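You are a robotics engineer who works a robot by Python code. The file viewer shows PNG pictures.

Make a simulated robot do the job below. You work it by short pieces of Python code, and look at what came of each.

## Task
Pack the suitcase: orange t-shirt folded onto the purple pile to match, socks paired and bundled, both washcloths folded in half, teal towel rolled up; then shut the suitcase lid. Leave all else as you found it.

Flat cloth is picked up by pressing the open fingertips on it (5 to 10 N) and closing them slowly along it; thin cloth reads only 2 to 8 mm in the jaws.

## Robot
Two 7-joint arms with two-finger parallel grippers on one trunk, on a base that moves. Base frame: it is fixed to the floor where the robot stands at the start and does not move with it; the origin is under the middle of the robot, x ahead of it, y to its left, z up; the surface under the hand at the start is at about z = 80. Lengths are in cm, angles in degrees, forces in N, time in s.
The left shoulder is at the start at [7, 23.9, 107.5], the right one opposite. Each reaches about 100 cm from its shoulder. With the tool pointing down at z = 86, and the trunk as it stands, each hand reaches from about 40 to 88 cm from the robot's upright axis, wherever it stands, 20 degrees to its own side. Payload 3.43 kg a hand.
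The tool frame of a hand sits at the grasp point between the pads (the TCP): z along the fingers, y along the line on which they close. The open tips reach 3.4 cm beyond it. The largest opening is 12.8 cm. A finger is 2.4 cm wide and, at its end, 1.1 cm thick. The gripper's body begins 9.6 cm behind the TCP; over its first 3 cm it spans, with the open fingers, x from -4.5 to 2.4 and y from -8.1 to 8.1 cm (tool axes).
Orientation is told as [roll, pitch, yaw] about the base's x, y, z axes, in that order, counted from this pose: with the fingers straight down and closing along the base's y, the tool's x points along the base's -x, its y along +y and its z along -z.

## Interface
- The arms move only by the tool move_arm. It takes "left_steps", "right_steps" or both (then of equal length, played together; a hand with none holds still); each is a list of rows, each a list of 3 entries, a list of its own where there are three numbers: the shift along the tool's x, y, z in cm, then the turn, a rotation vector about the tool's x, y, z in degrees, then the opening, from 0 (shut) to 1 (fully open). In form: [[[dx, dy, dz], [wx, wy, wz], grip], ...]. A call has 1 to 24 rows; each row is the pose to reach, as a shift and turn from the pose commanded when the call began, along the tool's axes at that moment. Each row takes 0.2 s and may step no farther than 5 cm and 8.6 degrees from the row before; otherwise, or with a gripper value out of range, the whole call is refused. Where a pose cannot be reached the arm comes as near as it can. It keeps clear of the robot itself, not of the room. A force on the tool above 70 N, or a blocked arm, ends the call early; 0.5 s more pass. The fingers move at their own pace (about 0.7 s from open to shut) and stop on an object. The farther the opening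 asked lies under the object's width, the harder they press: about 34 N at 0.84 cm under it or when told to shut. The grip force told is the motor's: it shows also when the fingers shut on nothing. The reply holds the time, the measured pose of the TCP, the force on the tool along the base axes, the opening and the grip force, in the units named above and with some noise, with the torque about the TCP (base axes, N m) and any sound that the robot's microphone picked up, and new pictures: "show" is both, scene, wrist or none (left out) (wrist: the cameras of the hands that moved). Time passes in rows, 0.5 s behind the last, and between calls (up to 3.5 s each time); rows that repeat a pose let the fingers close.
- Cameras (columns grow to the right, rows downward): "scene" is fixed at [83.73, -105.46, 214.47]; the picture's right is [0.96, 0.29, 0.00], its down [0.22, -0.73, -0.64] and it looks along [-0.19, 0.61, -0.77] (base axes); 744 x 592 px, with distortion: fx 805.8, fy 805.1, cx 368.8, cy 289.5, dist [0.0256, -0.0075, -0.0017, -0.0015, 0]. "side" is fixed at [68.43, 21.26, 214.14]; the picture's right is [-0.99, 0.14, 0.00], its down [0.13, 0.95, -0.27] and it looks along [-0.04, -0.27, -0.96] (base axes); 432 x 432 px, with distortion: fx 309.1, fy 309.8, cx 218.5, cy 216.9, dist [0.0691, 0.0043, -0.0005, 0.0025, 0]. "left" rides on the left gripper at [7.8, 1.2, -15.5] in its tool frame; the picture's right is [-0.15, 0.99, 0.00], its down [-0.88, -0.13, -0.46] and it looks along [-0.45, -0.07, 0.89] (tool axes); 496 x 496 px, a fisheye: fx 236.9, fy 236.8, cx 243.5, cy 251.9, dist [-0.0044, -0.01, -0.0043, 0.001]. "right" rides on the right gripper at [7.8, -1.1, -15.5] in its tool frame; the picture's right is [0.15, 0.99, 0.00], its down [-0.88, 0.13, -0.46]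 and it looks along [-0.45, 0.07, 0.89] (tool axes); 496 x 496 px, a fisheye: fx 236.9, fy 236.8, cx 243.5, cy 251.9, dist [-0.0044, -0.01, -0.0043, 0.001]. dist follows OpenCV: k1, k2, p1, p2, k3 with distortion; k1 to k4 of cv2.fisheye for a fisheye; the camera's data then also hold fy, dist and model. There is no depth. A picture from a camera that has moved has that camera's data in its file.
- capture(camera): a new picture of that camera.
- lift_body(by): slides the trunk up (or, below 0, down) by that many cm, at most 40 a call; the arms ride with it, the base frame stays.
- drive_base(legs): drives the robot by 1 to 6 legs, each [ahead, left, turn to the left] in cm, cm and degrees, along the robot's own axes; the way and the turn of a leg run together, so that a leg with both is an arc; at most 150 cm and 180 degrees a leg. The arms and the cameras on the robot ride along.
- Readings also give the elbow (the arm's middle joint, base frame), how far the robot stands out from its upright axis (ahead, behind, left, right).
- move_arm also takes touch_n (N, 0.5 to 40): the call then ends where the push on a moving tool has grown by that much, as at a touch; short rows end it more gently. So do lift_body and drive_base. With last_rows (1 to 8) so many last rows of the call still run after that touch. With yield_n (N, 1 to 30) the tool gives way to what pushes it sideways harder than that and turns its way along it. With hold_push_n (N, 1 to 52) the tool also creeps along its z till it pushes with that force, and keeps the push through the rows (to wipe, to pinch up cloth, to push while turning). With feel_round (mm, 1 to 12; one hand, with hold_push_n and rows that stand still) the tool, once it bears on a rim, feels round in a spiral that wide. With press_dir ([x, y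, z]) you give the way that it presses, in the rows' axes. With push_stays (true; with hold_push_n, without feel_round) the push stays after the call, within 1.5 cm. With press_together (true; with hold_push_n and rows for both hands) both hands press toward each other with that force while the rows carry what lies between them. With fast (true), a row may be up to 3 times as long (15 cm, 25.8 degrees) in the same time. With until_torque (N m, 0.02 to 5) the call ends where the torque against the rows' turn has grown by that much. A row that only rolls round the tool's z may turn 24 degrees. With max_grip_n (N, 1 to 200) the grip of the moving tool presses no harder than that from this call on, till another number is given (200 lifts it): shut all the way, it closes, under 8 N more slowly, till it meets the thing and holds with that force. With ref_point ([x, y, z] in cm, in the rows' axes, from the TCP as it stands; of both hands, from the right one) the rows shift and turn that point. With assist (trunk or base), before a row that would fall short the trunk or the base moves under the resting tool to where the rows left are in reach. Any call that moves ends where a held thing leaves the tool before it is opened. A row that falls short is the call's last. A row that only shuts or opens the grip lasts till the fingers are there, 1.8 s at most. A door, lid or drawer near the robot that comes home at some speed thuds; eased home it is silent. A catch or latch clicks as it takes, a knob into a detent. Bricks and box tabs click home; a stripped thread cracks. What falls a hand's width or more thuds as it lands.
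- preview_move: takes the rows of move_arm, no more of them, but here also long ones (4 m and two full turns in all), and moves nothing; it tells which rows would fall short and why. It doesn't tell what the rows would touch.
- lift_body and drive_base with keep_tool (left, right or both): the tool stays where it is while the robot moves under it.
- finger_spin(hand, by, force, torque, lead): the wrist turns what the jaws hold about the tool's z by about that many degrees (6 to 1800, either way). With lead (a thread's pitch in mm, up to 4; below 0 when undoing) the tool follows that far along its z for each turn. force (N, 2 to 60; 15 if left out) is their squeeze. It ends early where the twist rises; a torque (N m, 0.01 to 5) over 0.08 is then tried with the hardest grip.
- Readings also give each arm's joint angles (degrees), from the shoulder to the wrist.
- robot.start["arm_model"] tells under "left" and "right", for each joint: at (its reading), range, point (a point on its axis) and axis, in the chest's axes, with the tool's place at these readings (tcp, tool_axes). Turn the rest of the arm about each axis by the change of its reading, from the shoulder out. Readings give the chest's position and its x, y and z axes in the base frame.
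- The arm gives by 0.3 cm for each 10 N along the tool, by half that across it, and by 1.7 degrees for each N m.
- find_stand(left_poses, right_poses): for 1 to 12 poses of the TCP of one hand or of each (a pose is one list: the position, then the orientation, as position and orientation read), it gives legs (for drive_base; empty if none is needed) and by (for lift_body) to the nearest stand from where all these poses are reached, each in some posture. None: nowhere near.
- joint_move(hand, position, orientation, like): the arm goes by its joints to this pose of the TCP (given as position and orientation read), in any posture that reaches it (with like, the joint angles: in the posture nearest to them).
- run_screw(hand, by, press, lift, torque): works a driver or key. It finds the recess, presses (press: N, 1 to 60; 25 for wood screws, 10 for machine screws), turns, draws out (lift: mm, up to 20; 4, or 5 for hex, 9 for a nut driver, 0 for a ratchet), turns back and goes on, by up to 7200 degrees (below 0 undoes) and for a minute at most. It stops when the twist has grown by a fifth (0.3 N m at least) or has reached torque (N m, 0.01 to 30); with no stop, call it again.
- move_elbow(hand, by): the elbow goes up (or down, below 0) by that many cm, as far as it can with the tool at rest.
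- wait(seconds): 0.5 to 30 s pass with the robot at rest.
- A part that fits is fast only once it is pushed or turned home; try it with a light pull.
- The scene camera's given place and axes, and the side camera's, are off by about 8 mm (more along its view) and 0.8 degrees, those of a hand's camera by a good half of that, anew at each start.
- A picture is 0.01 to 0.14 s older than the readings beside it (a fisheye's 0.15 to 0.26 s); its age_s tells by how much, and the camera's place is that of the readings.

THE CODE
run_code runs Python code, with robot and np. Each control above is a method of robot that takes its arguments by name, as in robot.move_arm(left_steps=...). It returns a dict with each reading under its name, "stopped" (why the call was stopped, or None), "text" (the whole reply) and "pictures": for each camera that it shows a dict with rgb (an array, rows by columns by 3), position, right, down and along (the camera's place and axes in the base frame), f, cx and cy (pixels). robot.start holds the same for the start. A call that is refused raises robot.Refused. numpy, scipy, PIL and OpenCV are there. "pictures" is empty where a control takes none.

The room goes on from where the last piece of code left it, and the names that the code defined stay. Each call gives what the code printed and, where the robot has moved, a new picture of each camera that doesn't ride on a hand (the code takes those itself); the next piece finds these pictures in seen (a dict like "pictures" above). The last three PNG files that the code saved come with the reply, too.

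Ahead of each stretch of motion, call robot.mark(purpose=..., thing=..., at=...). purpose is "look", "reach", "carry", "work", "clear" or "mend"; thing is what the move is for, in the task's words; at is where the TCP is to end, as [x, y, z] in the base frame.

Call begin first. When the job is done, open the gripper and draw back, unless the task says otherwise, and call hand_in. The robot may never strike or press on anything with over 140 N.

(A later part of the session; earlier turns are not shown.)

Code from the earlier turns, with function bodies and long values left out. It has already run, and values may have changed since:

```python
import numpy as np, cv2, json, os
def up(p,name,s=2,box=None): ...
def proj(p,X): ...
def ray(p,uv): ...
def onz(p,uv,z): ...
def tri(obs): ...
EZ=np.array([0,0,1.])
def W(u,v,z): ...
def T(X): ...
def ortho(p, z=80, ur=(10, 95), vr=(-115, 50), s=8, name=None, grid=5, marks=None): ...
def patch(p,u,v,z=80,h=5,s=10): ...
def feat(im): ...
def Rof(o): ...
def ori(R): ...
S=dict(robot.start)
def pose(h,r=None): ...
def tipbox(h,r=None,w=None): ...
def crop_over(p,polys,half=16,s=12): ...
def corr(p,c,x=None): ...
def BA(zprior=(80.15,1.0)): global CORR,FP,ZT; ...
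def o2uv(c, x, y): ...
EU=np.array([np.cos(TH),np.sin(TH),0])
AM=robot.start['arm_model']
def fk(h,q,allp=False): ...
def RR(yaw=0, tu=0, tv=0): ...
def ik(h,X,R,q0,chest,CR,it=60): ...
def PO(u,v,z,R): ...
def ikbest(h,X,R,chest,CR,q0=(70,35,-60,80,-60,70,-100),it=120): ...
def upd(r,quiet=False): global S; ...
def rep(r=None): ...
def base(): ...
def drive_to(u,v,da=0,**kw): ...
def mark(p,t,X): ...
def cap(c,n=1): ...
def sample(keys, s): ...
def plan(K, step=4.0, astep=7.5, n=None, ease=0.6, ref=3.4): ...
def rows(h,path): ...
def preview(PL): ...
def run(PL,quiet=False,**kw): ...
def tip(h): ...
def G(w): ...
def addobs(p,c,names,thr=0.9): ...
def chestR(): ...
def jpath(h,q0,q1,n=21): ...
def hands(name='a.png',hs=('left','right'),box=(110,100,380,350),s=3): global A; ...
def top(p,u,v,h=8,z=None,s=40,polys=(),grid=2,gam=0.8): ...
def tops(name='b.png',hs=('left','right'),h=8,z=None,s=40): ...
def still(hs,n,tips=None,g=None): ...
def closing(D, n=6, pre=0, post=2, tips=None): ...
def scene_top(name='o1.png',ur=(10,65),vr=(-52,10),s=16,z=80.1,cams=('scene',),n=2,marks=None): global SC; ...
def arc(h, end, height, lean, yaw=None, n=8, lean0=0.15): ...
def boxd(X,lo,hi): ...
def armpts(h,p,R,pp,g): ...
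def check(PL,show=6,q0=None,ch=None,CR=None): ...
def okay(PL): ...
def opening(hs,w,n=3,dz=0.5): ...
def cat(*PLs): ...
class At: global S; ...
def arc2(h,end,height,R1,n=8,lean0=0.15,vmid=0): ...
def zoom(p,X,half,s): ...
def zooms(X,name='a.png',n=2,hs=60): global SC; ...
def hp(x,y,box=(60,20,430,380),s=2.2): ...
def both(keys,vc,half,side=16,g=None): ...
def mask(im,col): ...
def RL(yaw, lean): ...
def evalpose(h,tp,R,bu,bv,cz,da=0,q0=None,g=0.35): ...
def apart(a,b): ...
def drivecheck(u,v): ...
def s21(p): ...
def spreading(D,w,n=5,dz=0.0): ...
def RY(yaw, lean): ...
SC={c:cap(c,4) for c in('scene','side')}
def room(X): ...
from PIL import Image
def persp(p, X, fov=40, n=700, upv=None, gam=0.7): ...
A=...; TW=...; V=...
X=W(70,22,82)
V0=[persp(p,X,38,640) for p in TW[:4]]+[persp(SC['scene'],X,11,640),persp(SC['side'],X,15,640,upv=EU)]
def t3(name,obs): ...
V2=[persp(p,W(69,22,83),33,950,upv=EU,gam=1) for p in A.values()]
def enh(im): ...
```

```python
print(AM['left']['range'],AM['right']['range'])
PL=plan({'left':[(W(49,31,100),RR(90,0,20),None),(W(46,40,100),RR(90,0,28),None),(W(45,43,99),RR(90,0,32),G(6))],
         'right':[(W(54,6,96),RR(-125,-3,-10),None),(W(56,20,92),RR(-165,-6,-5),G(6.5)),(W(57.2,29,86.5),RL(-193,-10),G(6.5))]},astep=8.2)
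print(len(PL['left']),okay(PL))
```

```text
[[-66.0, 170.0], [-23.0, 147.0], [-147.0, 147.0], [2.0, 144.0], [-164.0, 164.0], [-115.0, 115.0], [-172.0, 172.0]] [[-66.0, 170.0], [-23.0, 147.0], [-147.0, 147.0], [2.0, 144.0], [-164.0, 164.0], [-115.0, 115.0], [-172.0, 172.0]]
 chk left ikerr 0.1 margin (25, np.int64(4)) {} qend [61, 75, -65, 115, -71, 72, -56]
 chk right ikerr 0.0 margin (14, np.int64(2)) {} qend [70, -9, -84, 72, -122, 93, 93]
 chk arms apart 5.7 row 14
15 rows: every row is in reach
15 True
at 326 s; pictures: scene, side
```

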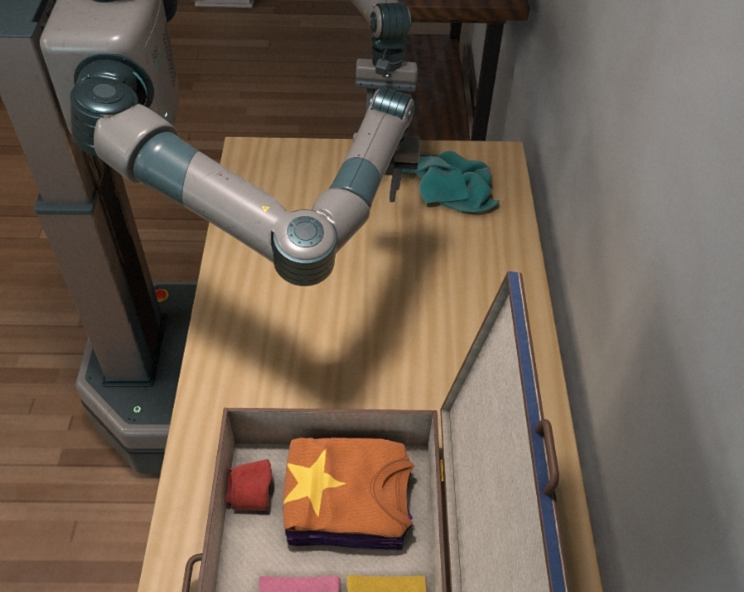

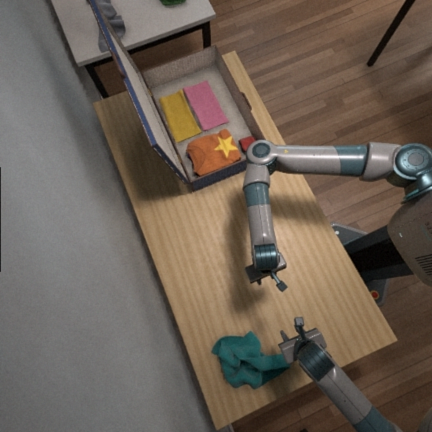

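```python
mark('reach','teal towel',W(57.6,29.6,84))
run(PL)
A={c:cap(c,4) for c in('left','right')};TW+=list(A.values())
V=[persp(A['left'],W(63,27,82),45,950),persp(A['right'],W(63,27,82),70,950,upv=EU)]
Image.fromarray(np.hstack([v['rgb'] for v in V])).save('/tmp/a.png')
Image.fromarray(np.hstack([top(A[c],60,29,8,80.6,50,tipbox('right')) for c in('left','right')])).save('/tmp/b.png')
```

```text
t 330.1 stopped: None {}
  l tcp [ 44.88  44.75 101.8 ] tip [44.88 42.94 98.92] zax [ 0.   -0.53 -0.85] yax [-1. -0.  0.] F [0.7 1.  0.4] w 5.84 gf 0.0 q [60, 75, -63, 116, -72, 72, -55]
  r tcp [56.59 29.16 89.81] tip [57.17 29.02 86.46] zax [ 0.17 -0.04 -0.98] yax [-0.23 -0.97  0.  ] F [ 0.  -0.6  0.3] w 6.34 gf 0.1 q [69, -9, -83, 72, -123, 93, 93]
at 330 s; pictures: scene, side, a.png, b.png
```

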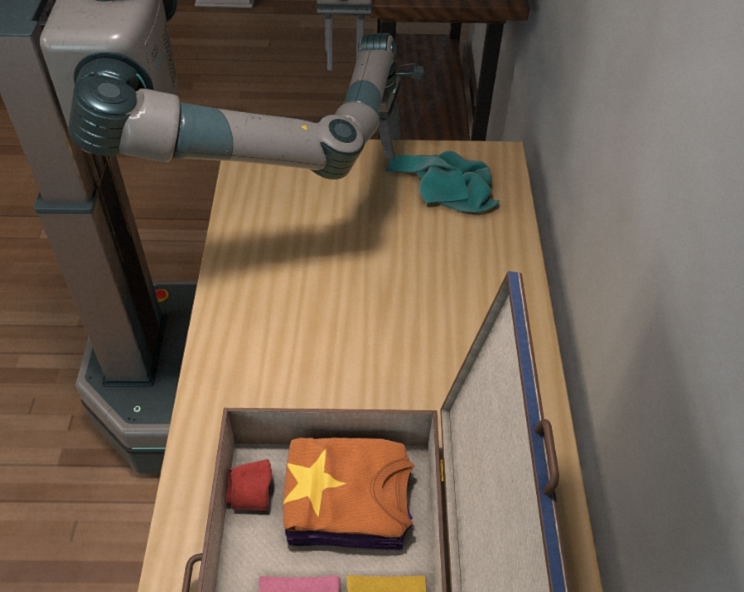

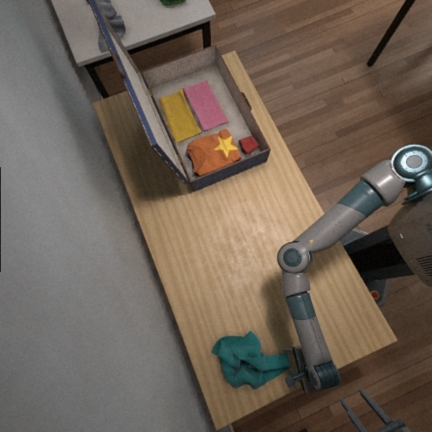

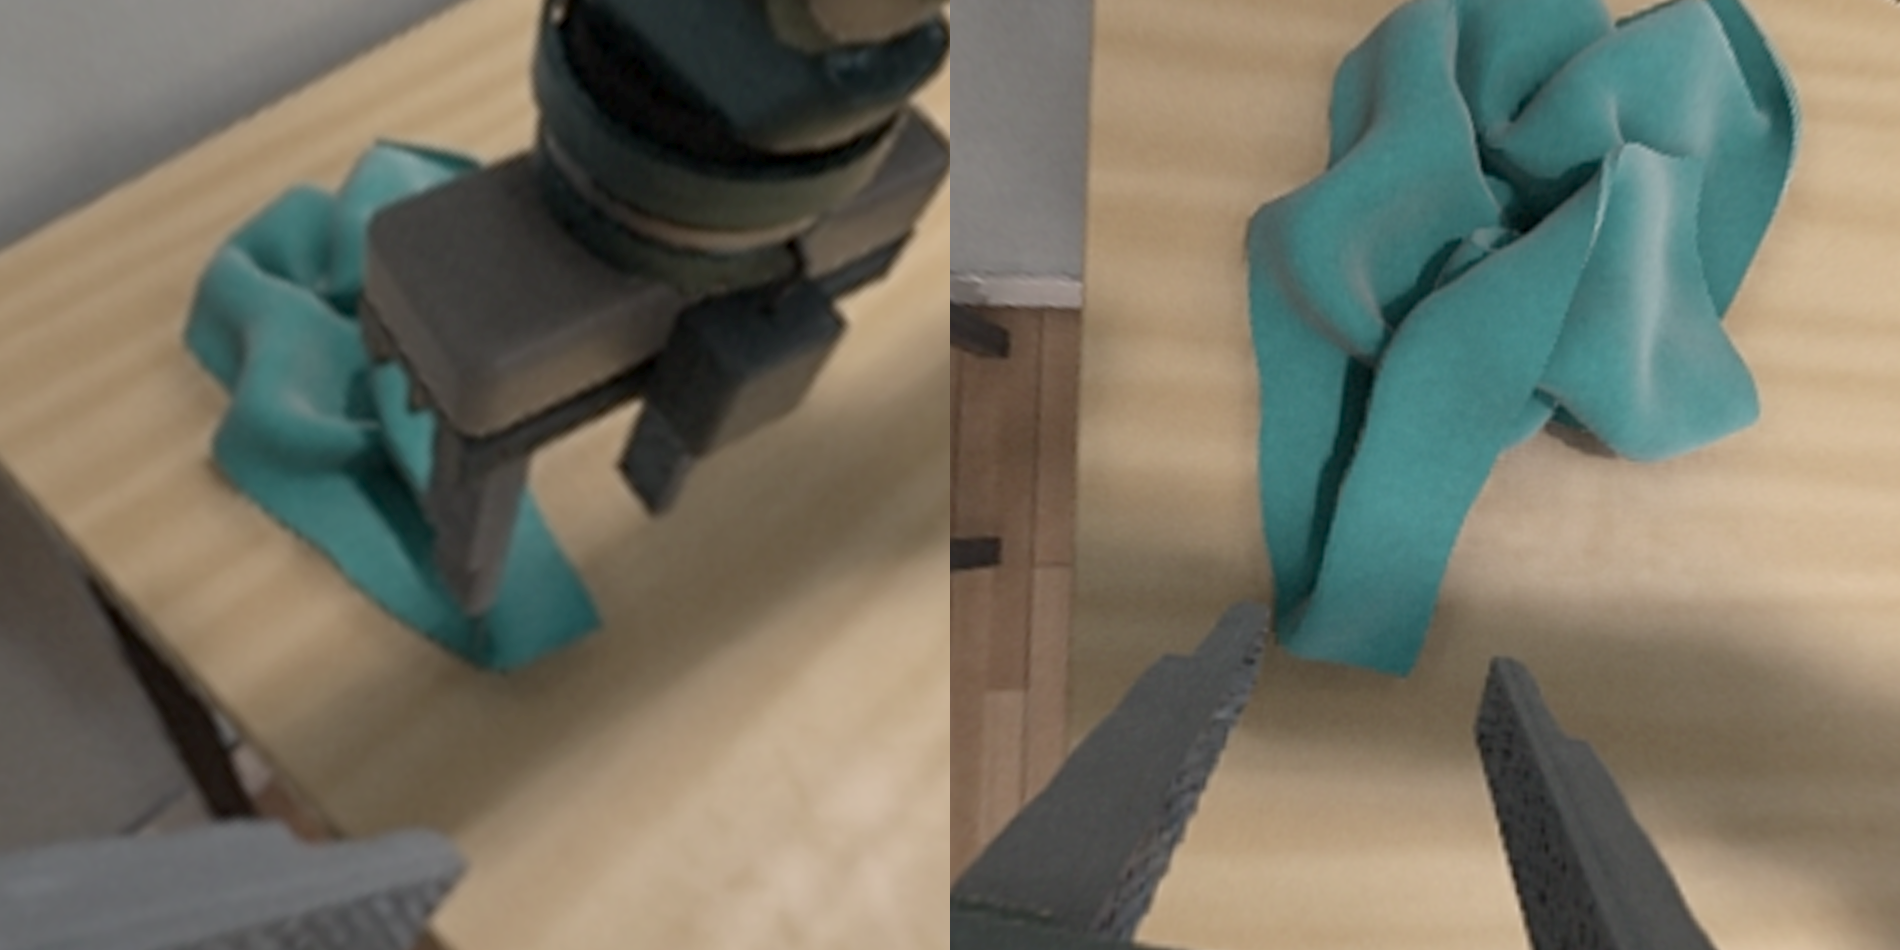

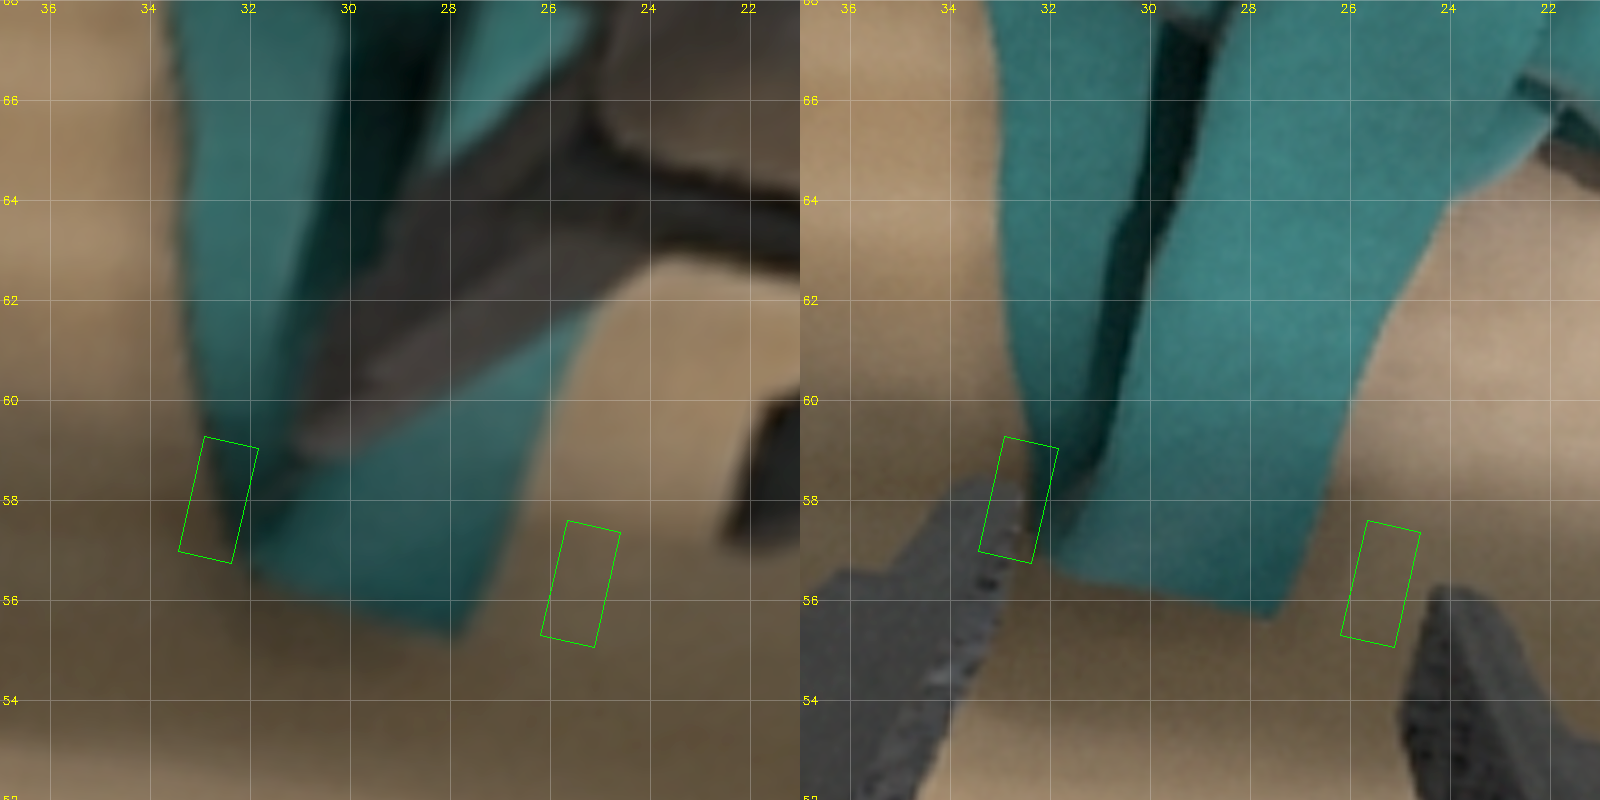

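```python
R=RL(-194,-8)
PL=plan({'right':[(W(57.5,29.35,80.9),R,G(6.4))]},n=4)
if okay(PL):
    run(PL)
    P=closing({'right':np.zeros(3)},n=8,pre=4,post=3,tips={'right':W(57.55,29.35,80.4)})
    run(P,hold_push_n=4)
    A={c:cap(c,2) for c in('left','right')}
    V=[persp(A['left'],W(60,28,82),35,800),persp(A['right'],W(60,28,82),55,800,upv=EU)]
    Image.fromarray(np.hstack([v['rgb'] for v in V])).save('/tmp/a.png')
```

```text
chk right ikerr 0.1 margin (13, np.int64(2)) {} qend [65, -10, -85, 64, -124, 88, 89]
4 rows: every row is in reach
t 331.6 stopped: None {}
  l tcp [ 44.89  44.74 101.79] tip [44.89 42.93 98.91] zax [ 0.   -0.53 -0.85] yax [-1. -0. -0.] F [0.7 1.6 0.2] w 5.84 gf 0.1 q [60, 75, -63, 116, -72, 72, -55]
  r tcp [57.11 29.42 84.27] tip [57.59 29.31 80.91] zax [ 0.14 -0.03 -0.99] yax [-0.24 -0.97 -0.  ] F [ 0.2 -0.2  0.6] w 6.34 gf 0.1 q [66, -10, -85, 65, -124, 88, 90]
t 335.1 stopped: None {}
  l tcp [ 44.89  44.77 101.87] tip [44.89 42.96 98.99] zax [ 0.   -0.53 -0.85] yax [-1. -0. -0.] F [0.6 1.5 0.5] w 5.84 gf 0.1 q [60, 75, -63, 116, -72, 72, -56]
  r tcp [57.09 29.52 83.68] tip [57.56 29.42 80.31] zax [ 0.14 -0.03 -0.99] yax [-0.24 -0.97 -0.  ] F [0.4 0.8 4.3] w 0.6 gf 26.1 q [65, -10, -85, 65, -124, 87, 90]
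at 335 s; pictures: scene, side, a.png
```

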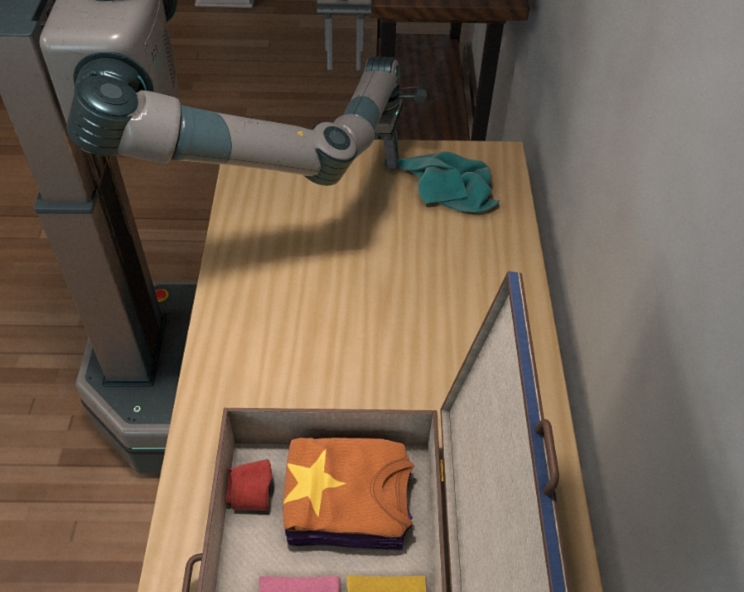

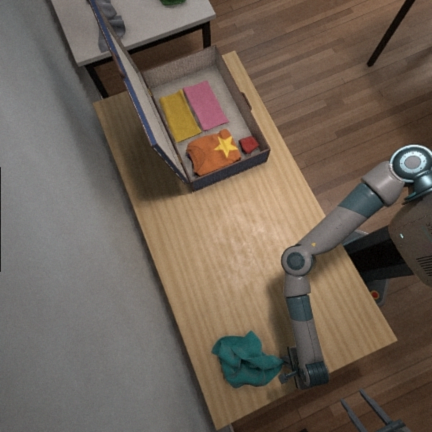

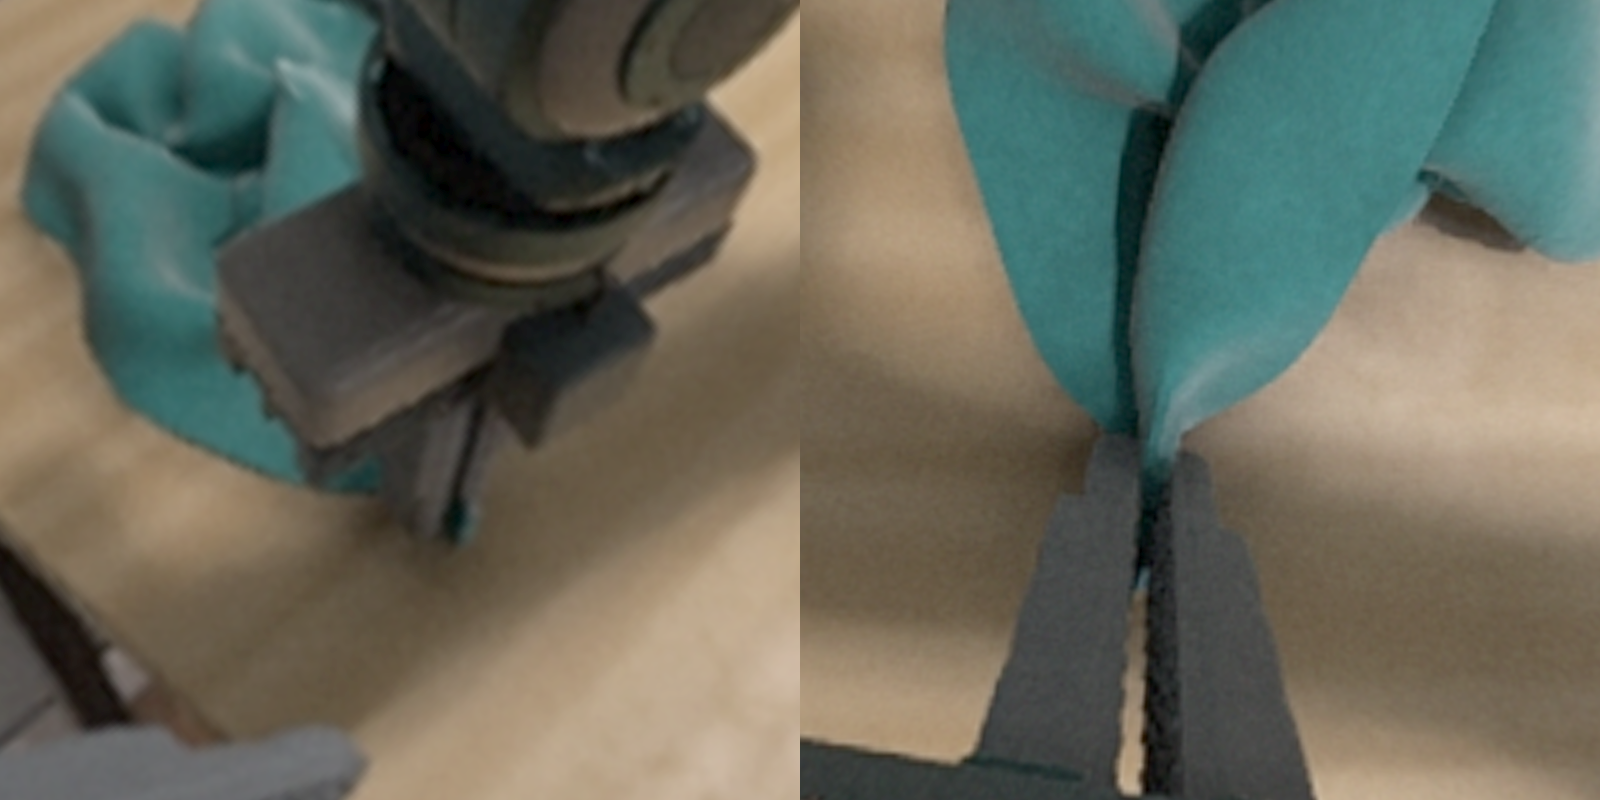

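```python
PL=plan({'left':[(W(45,43,99),None,None),(W(45,41,100),RR(90,0,38),None),(W(46,35,101),RR(90,0,46),None),(W(47,26,102),RR(90,0,55),G(7))],
         'right':[(W(58,26,90),RR(-185,-8,-3),None),(W(57,16,104),RR(-155,-8,-15),None),(W(54,5,117),RR(-120,-5,-30),None),(W(51,-3,127),RR(-90,0,-42),None)]},step=3)
print(len(PL['left']))
if okay(PL):
    mark('work','teal towel',PL['right'][-1][0])
    run(PL)
    A={c:cap(c,3) for c in('left','right')};SC={c:cap(c,3) for c in('scene','side')}
    X=W(52,0,105)
    V=[persp(A['left'],X,90,900),persp(SC['scene'],X,22,900),persp(SC['side'],X,25,900,upv=EU),persp(A['right'],X,90,900,upv=EU)]
    Image.fromarray(np.hstack([v['rgb'] for v in V[:2]])).save('/tmp/a.png')
    Image.fromarray(np.hstack([v['rgb'] for v in V[2:]])).save('/tmp/b.png')
```

```text
22
 chk left ikerr 0.1 margin (27, np.int64(4)) {} qend [56, 62, -62, 117, -65, 55, -52]
 chk right ikerr 0.0 margin (13, np.int64(2)) {} qend [80, 46, -41, 108, -65, 93, -21]
 chk arms apart 7.5 row 1
22 rows: every row is in reach
t 341.1 stopped: None {}
  l tcp [ 47.04  28.79 103.89] tip [ 47.02  26.01 101.94] zax [-0.   -0.82 -0.57] yax [-1.  0.  0.] F [1.3 2.1 0.7] w 7.07 gf 0.1 q [57, 63, -64, 118, -64, 54, -53]
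  r tcp [ 50.93  -5.21 129.48] tip [ 50.93  -2.94 126.95] zax [-0.    0.67 -0.75] yax [ 1. -0. -0.] F [ 0.6  2.2 -1.8] w 0.58 gf 25.9 q [80, 45, -41, 108, -65, 93, -19]
at 345 s; pictures: scene, side, a.png, b.png
```

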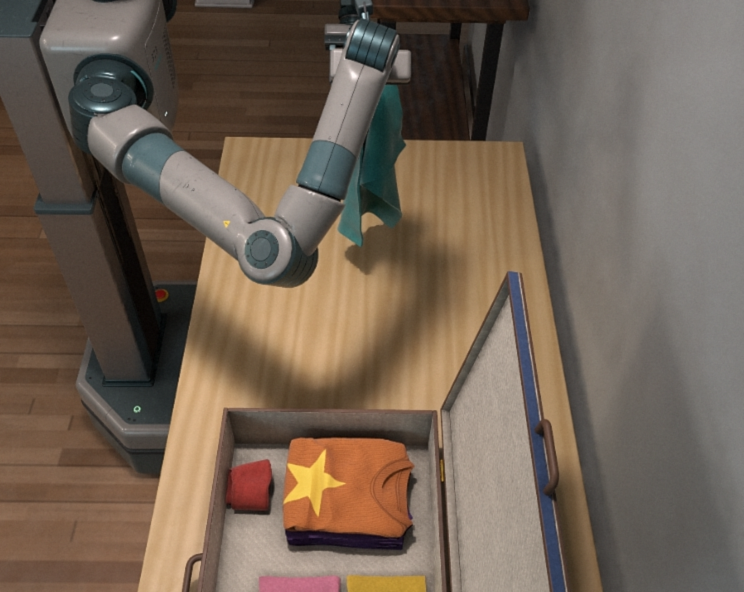

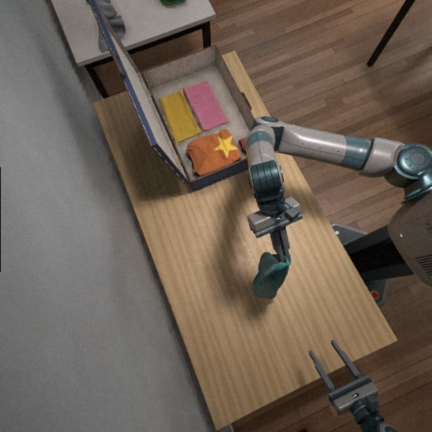

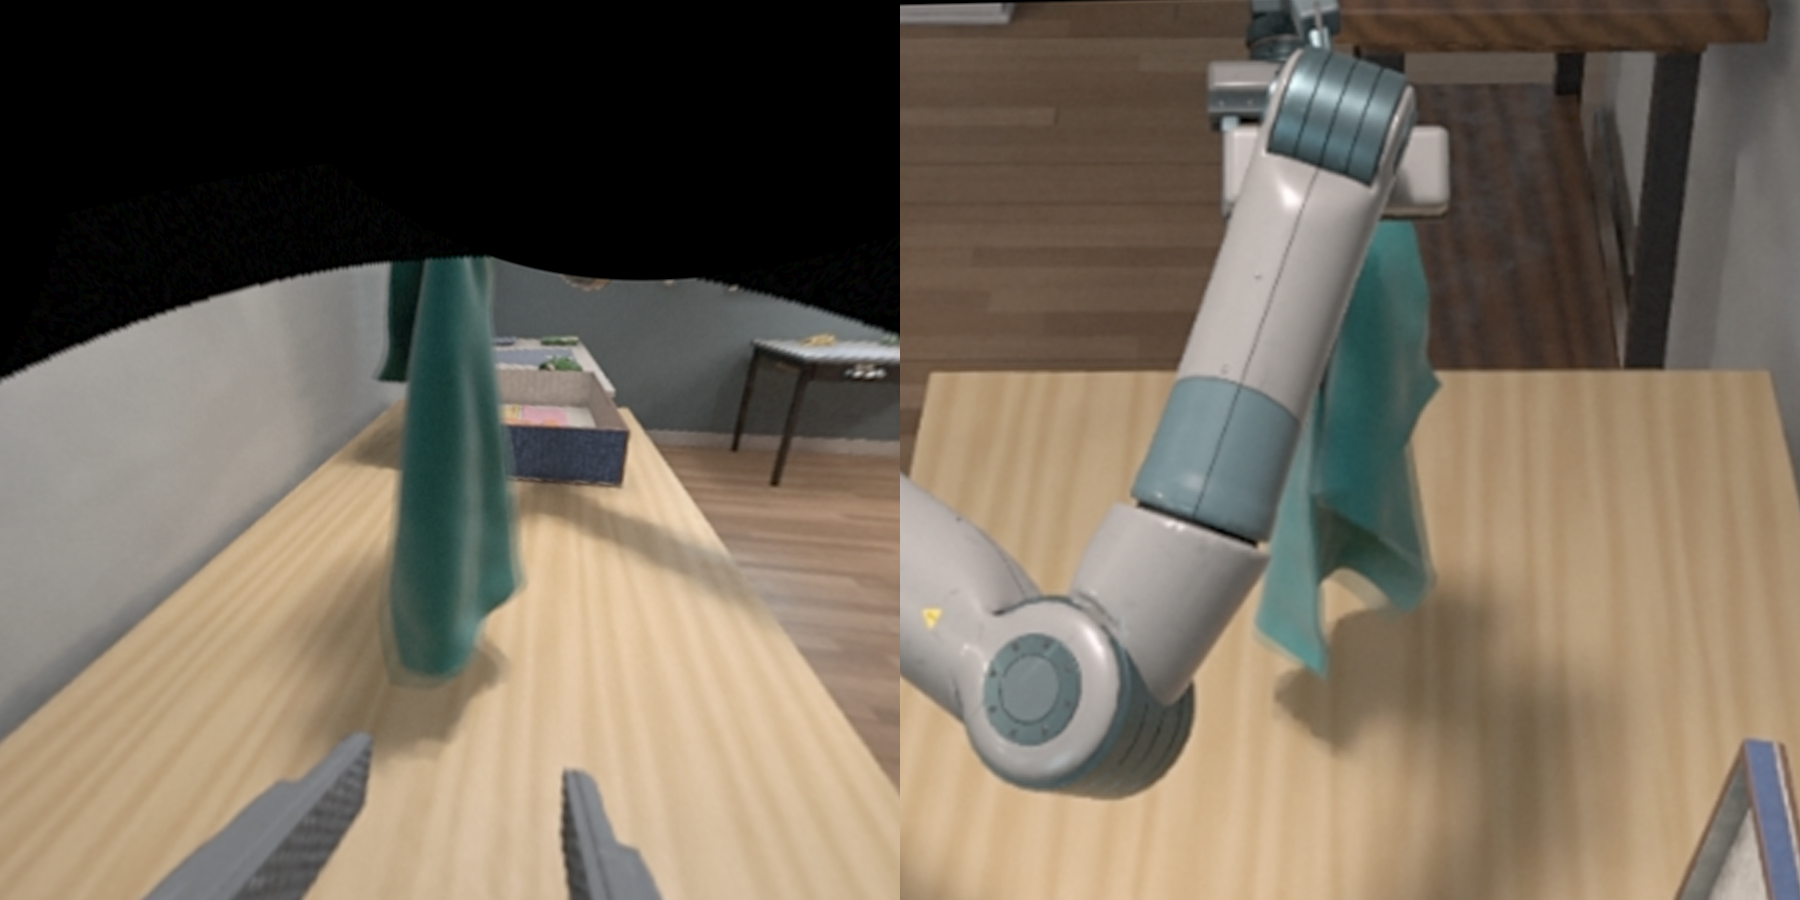

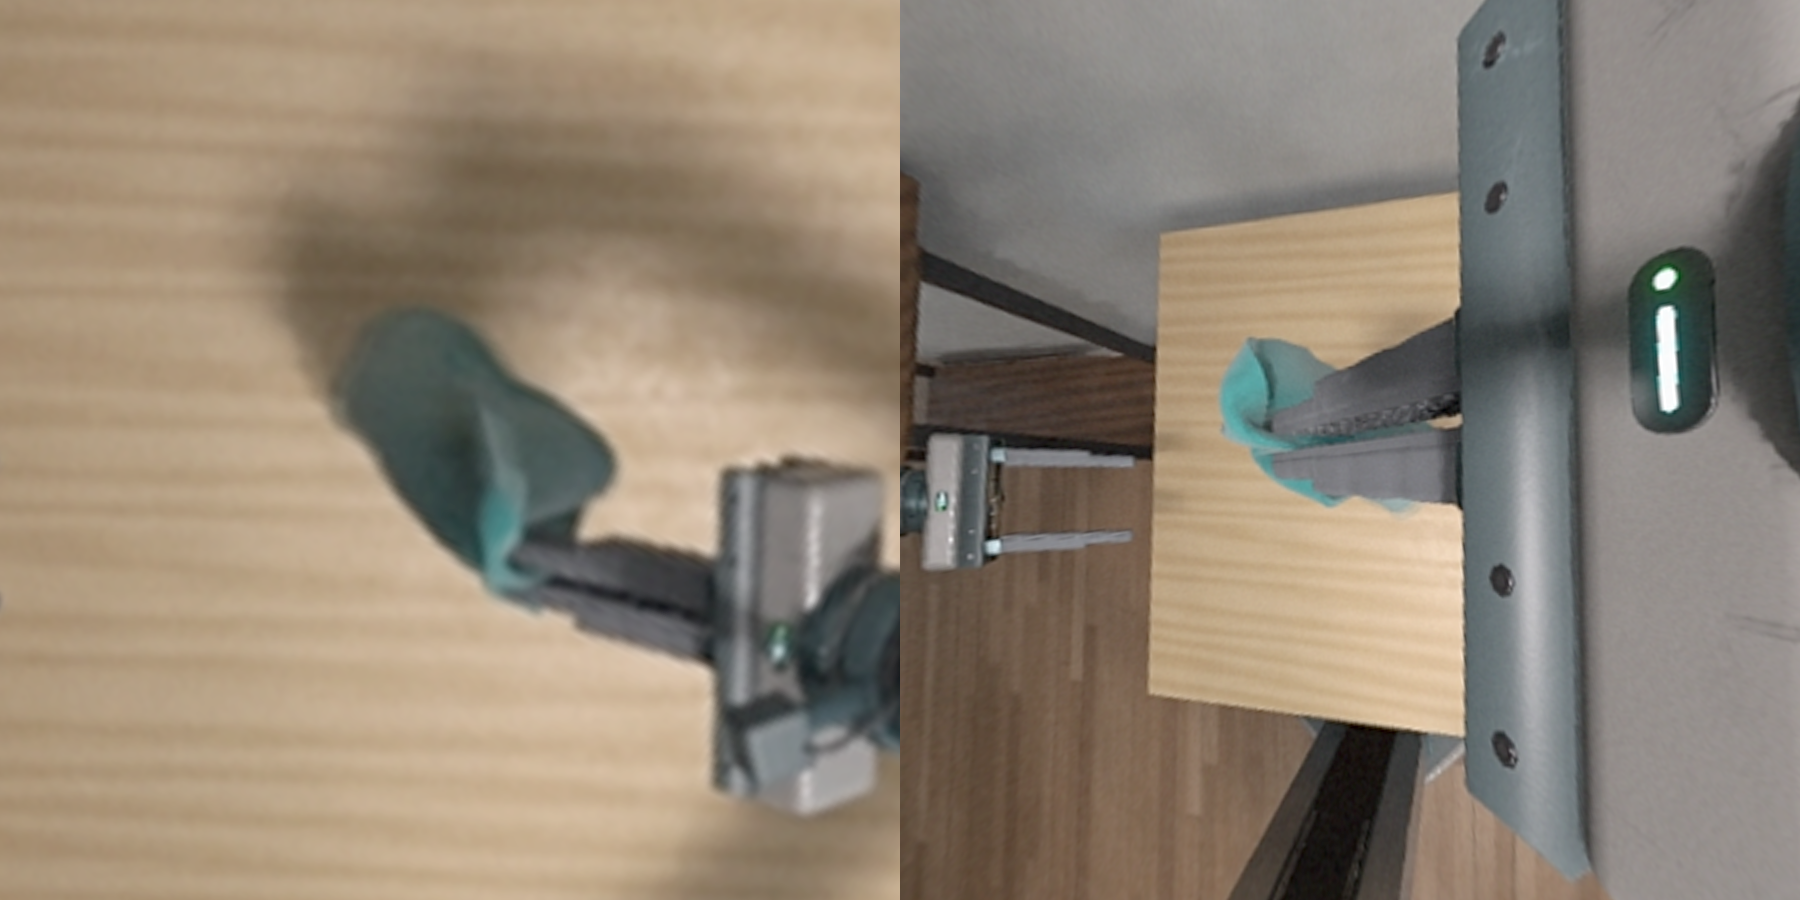

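```python
A={c:cap(c,3) for c in('left','right')};SC={c:cap(c,3) for c in('scene','side')}
X=W(53,-2,103)
V=[persp(A['left'],X,70,950),persp(SC['scene'],X,16,950),persp(SC['side'],X,16,950,upv=EU),persp(A['right'],X,50,950,upv=EU)]
Image.fromarray(np.hstack([v['rgb'] for v in V[:2]])).save('/tmp/a.png')
Image.fromarray(np.hstack([v['rgb'] for v in V[2:]])).save('/tmp/b.png')
```

```text
at 347 s; pictures: a.png, b.png
```

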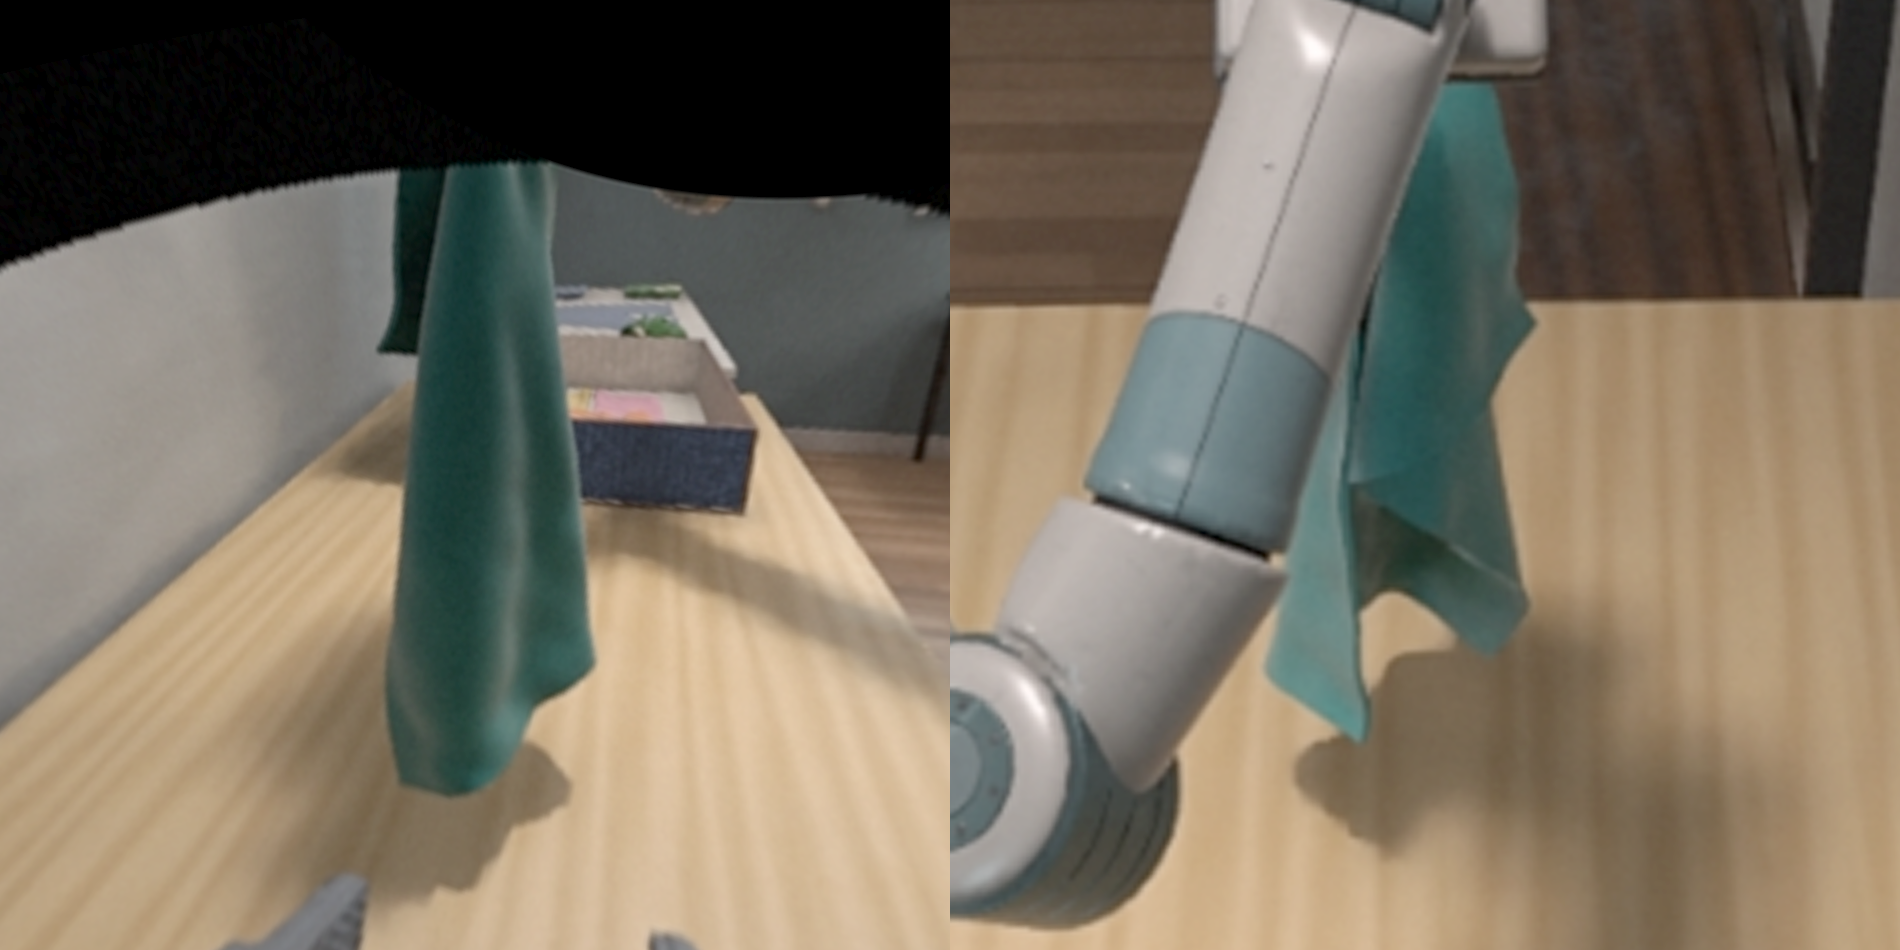

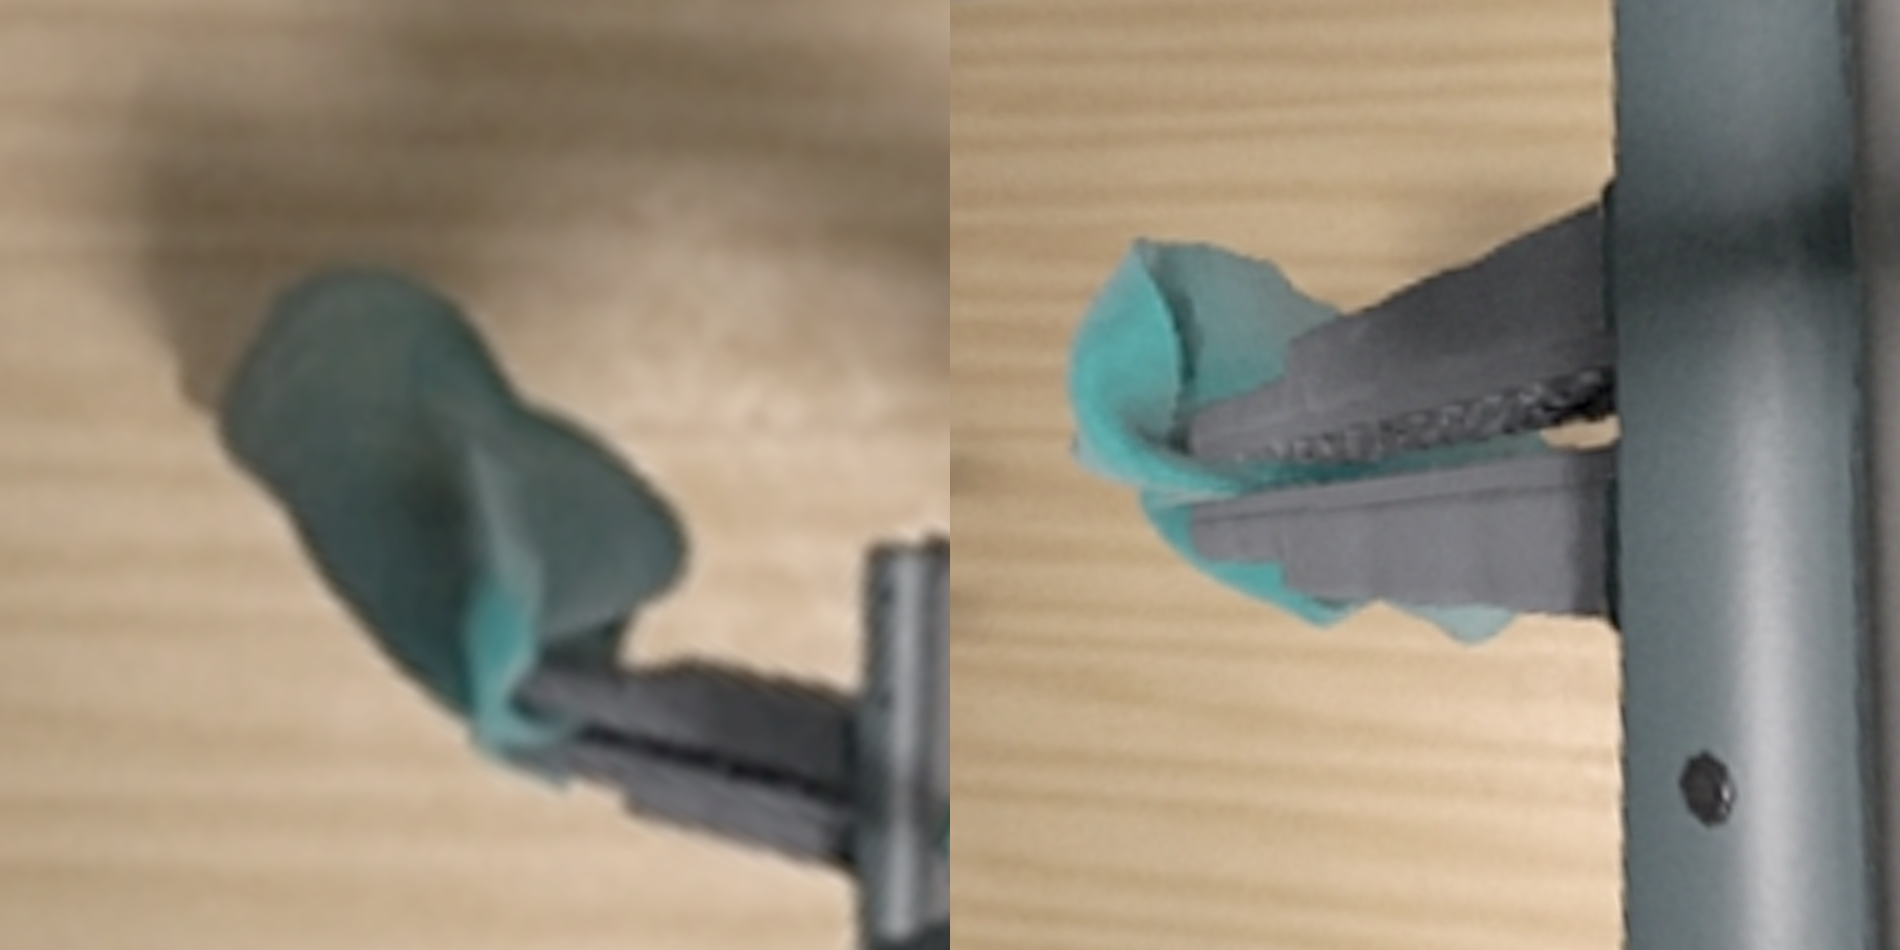

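```python
c2=t3('C2',[(V[0],(379,351)),(V[1],(1537-950,322))])
print('reproj right',proj(V[3],W(*c2)),'side',proj(V[2],W(*c2)))
c2r=t3('C2 w right',[(V[0],(379,351)),(V[1],(1537-950,322)),(V[3],(1137-950,240))])
t3('low corner',[(V[1],(1366-950,741)),(V[3],(1477-950,644))])
t3('fold C2b',[(V[1],(1352-950,482)),(V[2],(686,550))])
t3('edge up',[(V[0],(398,172)),(V[1],(1517-950,190))])
t3('bottom',[(V[0],(402,783)),(V[1],(1497-950,654))])
V2=[persp(A['left'],W(*c2),30,900),persp(SC['scene'],W(*c2),8,900)]
Image.fromarray(np.hstack([v['rgb'] for v in V2])).save('/tmp/a.png')
V3=[persp(SC['side'],W(*c2),9,900,upv=EU),persp(A['right'],W(*c2),25,900,upv=EU)]
Image.fromarray(np.hstack([enh(v['rgb']) for v in V2[1:]+V3[1:]])).save('/tmp/b.png')
```

```text
C2 [ 58.4  -0.  111.1] [0.12, 0.12]
reproj right [380.37974951 308.23281901] side [419.27179566 347.79922773]
C2 w right [ 58.8   3.9 111.5] [1.8, 2.77, 3.5]
low corner [47.  -2.1 84.5] [2.82, 2.82]
fold C2b [ 50.4  -8.5 108.2] [1.01, 1.01]
edge up [ 57.3  -1.8 120.6] [0.02, 0.02]
bottom [56.9  4.7 83.4] [0.24, 0.24]
at 347 s; pictures: a.png, b.png
```

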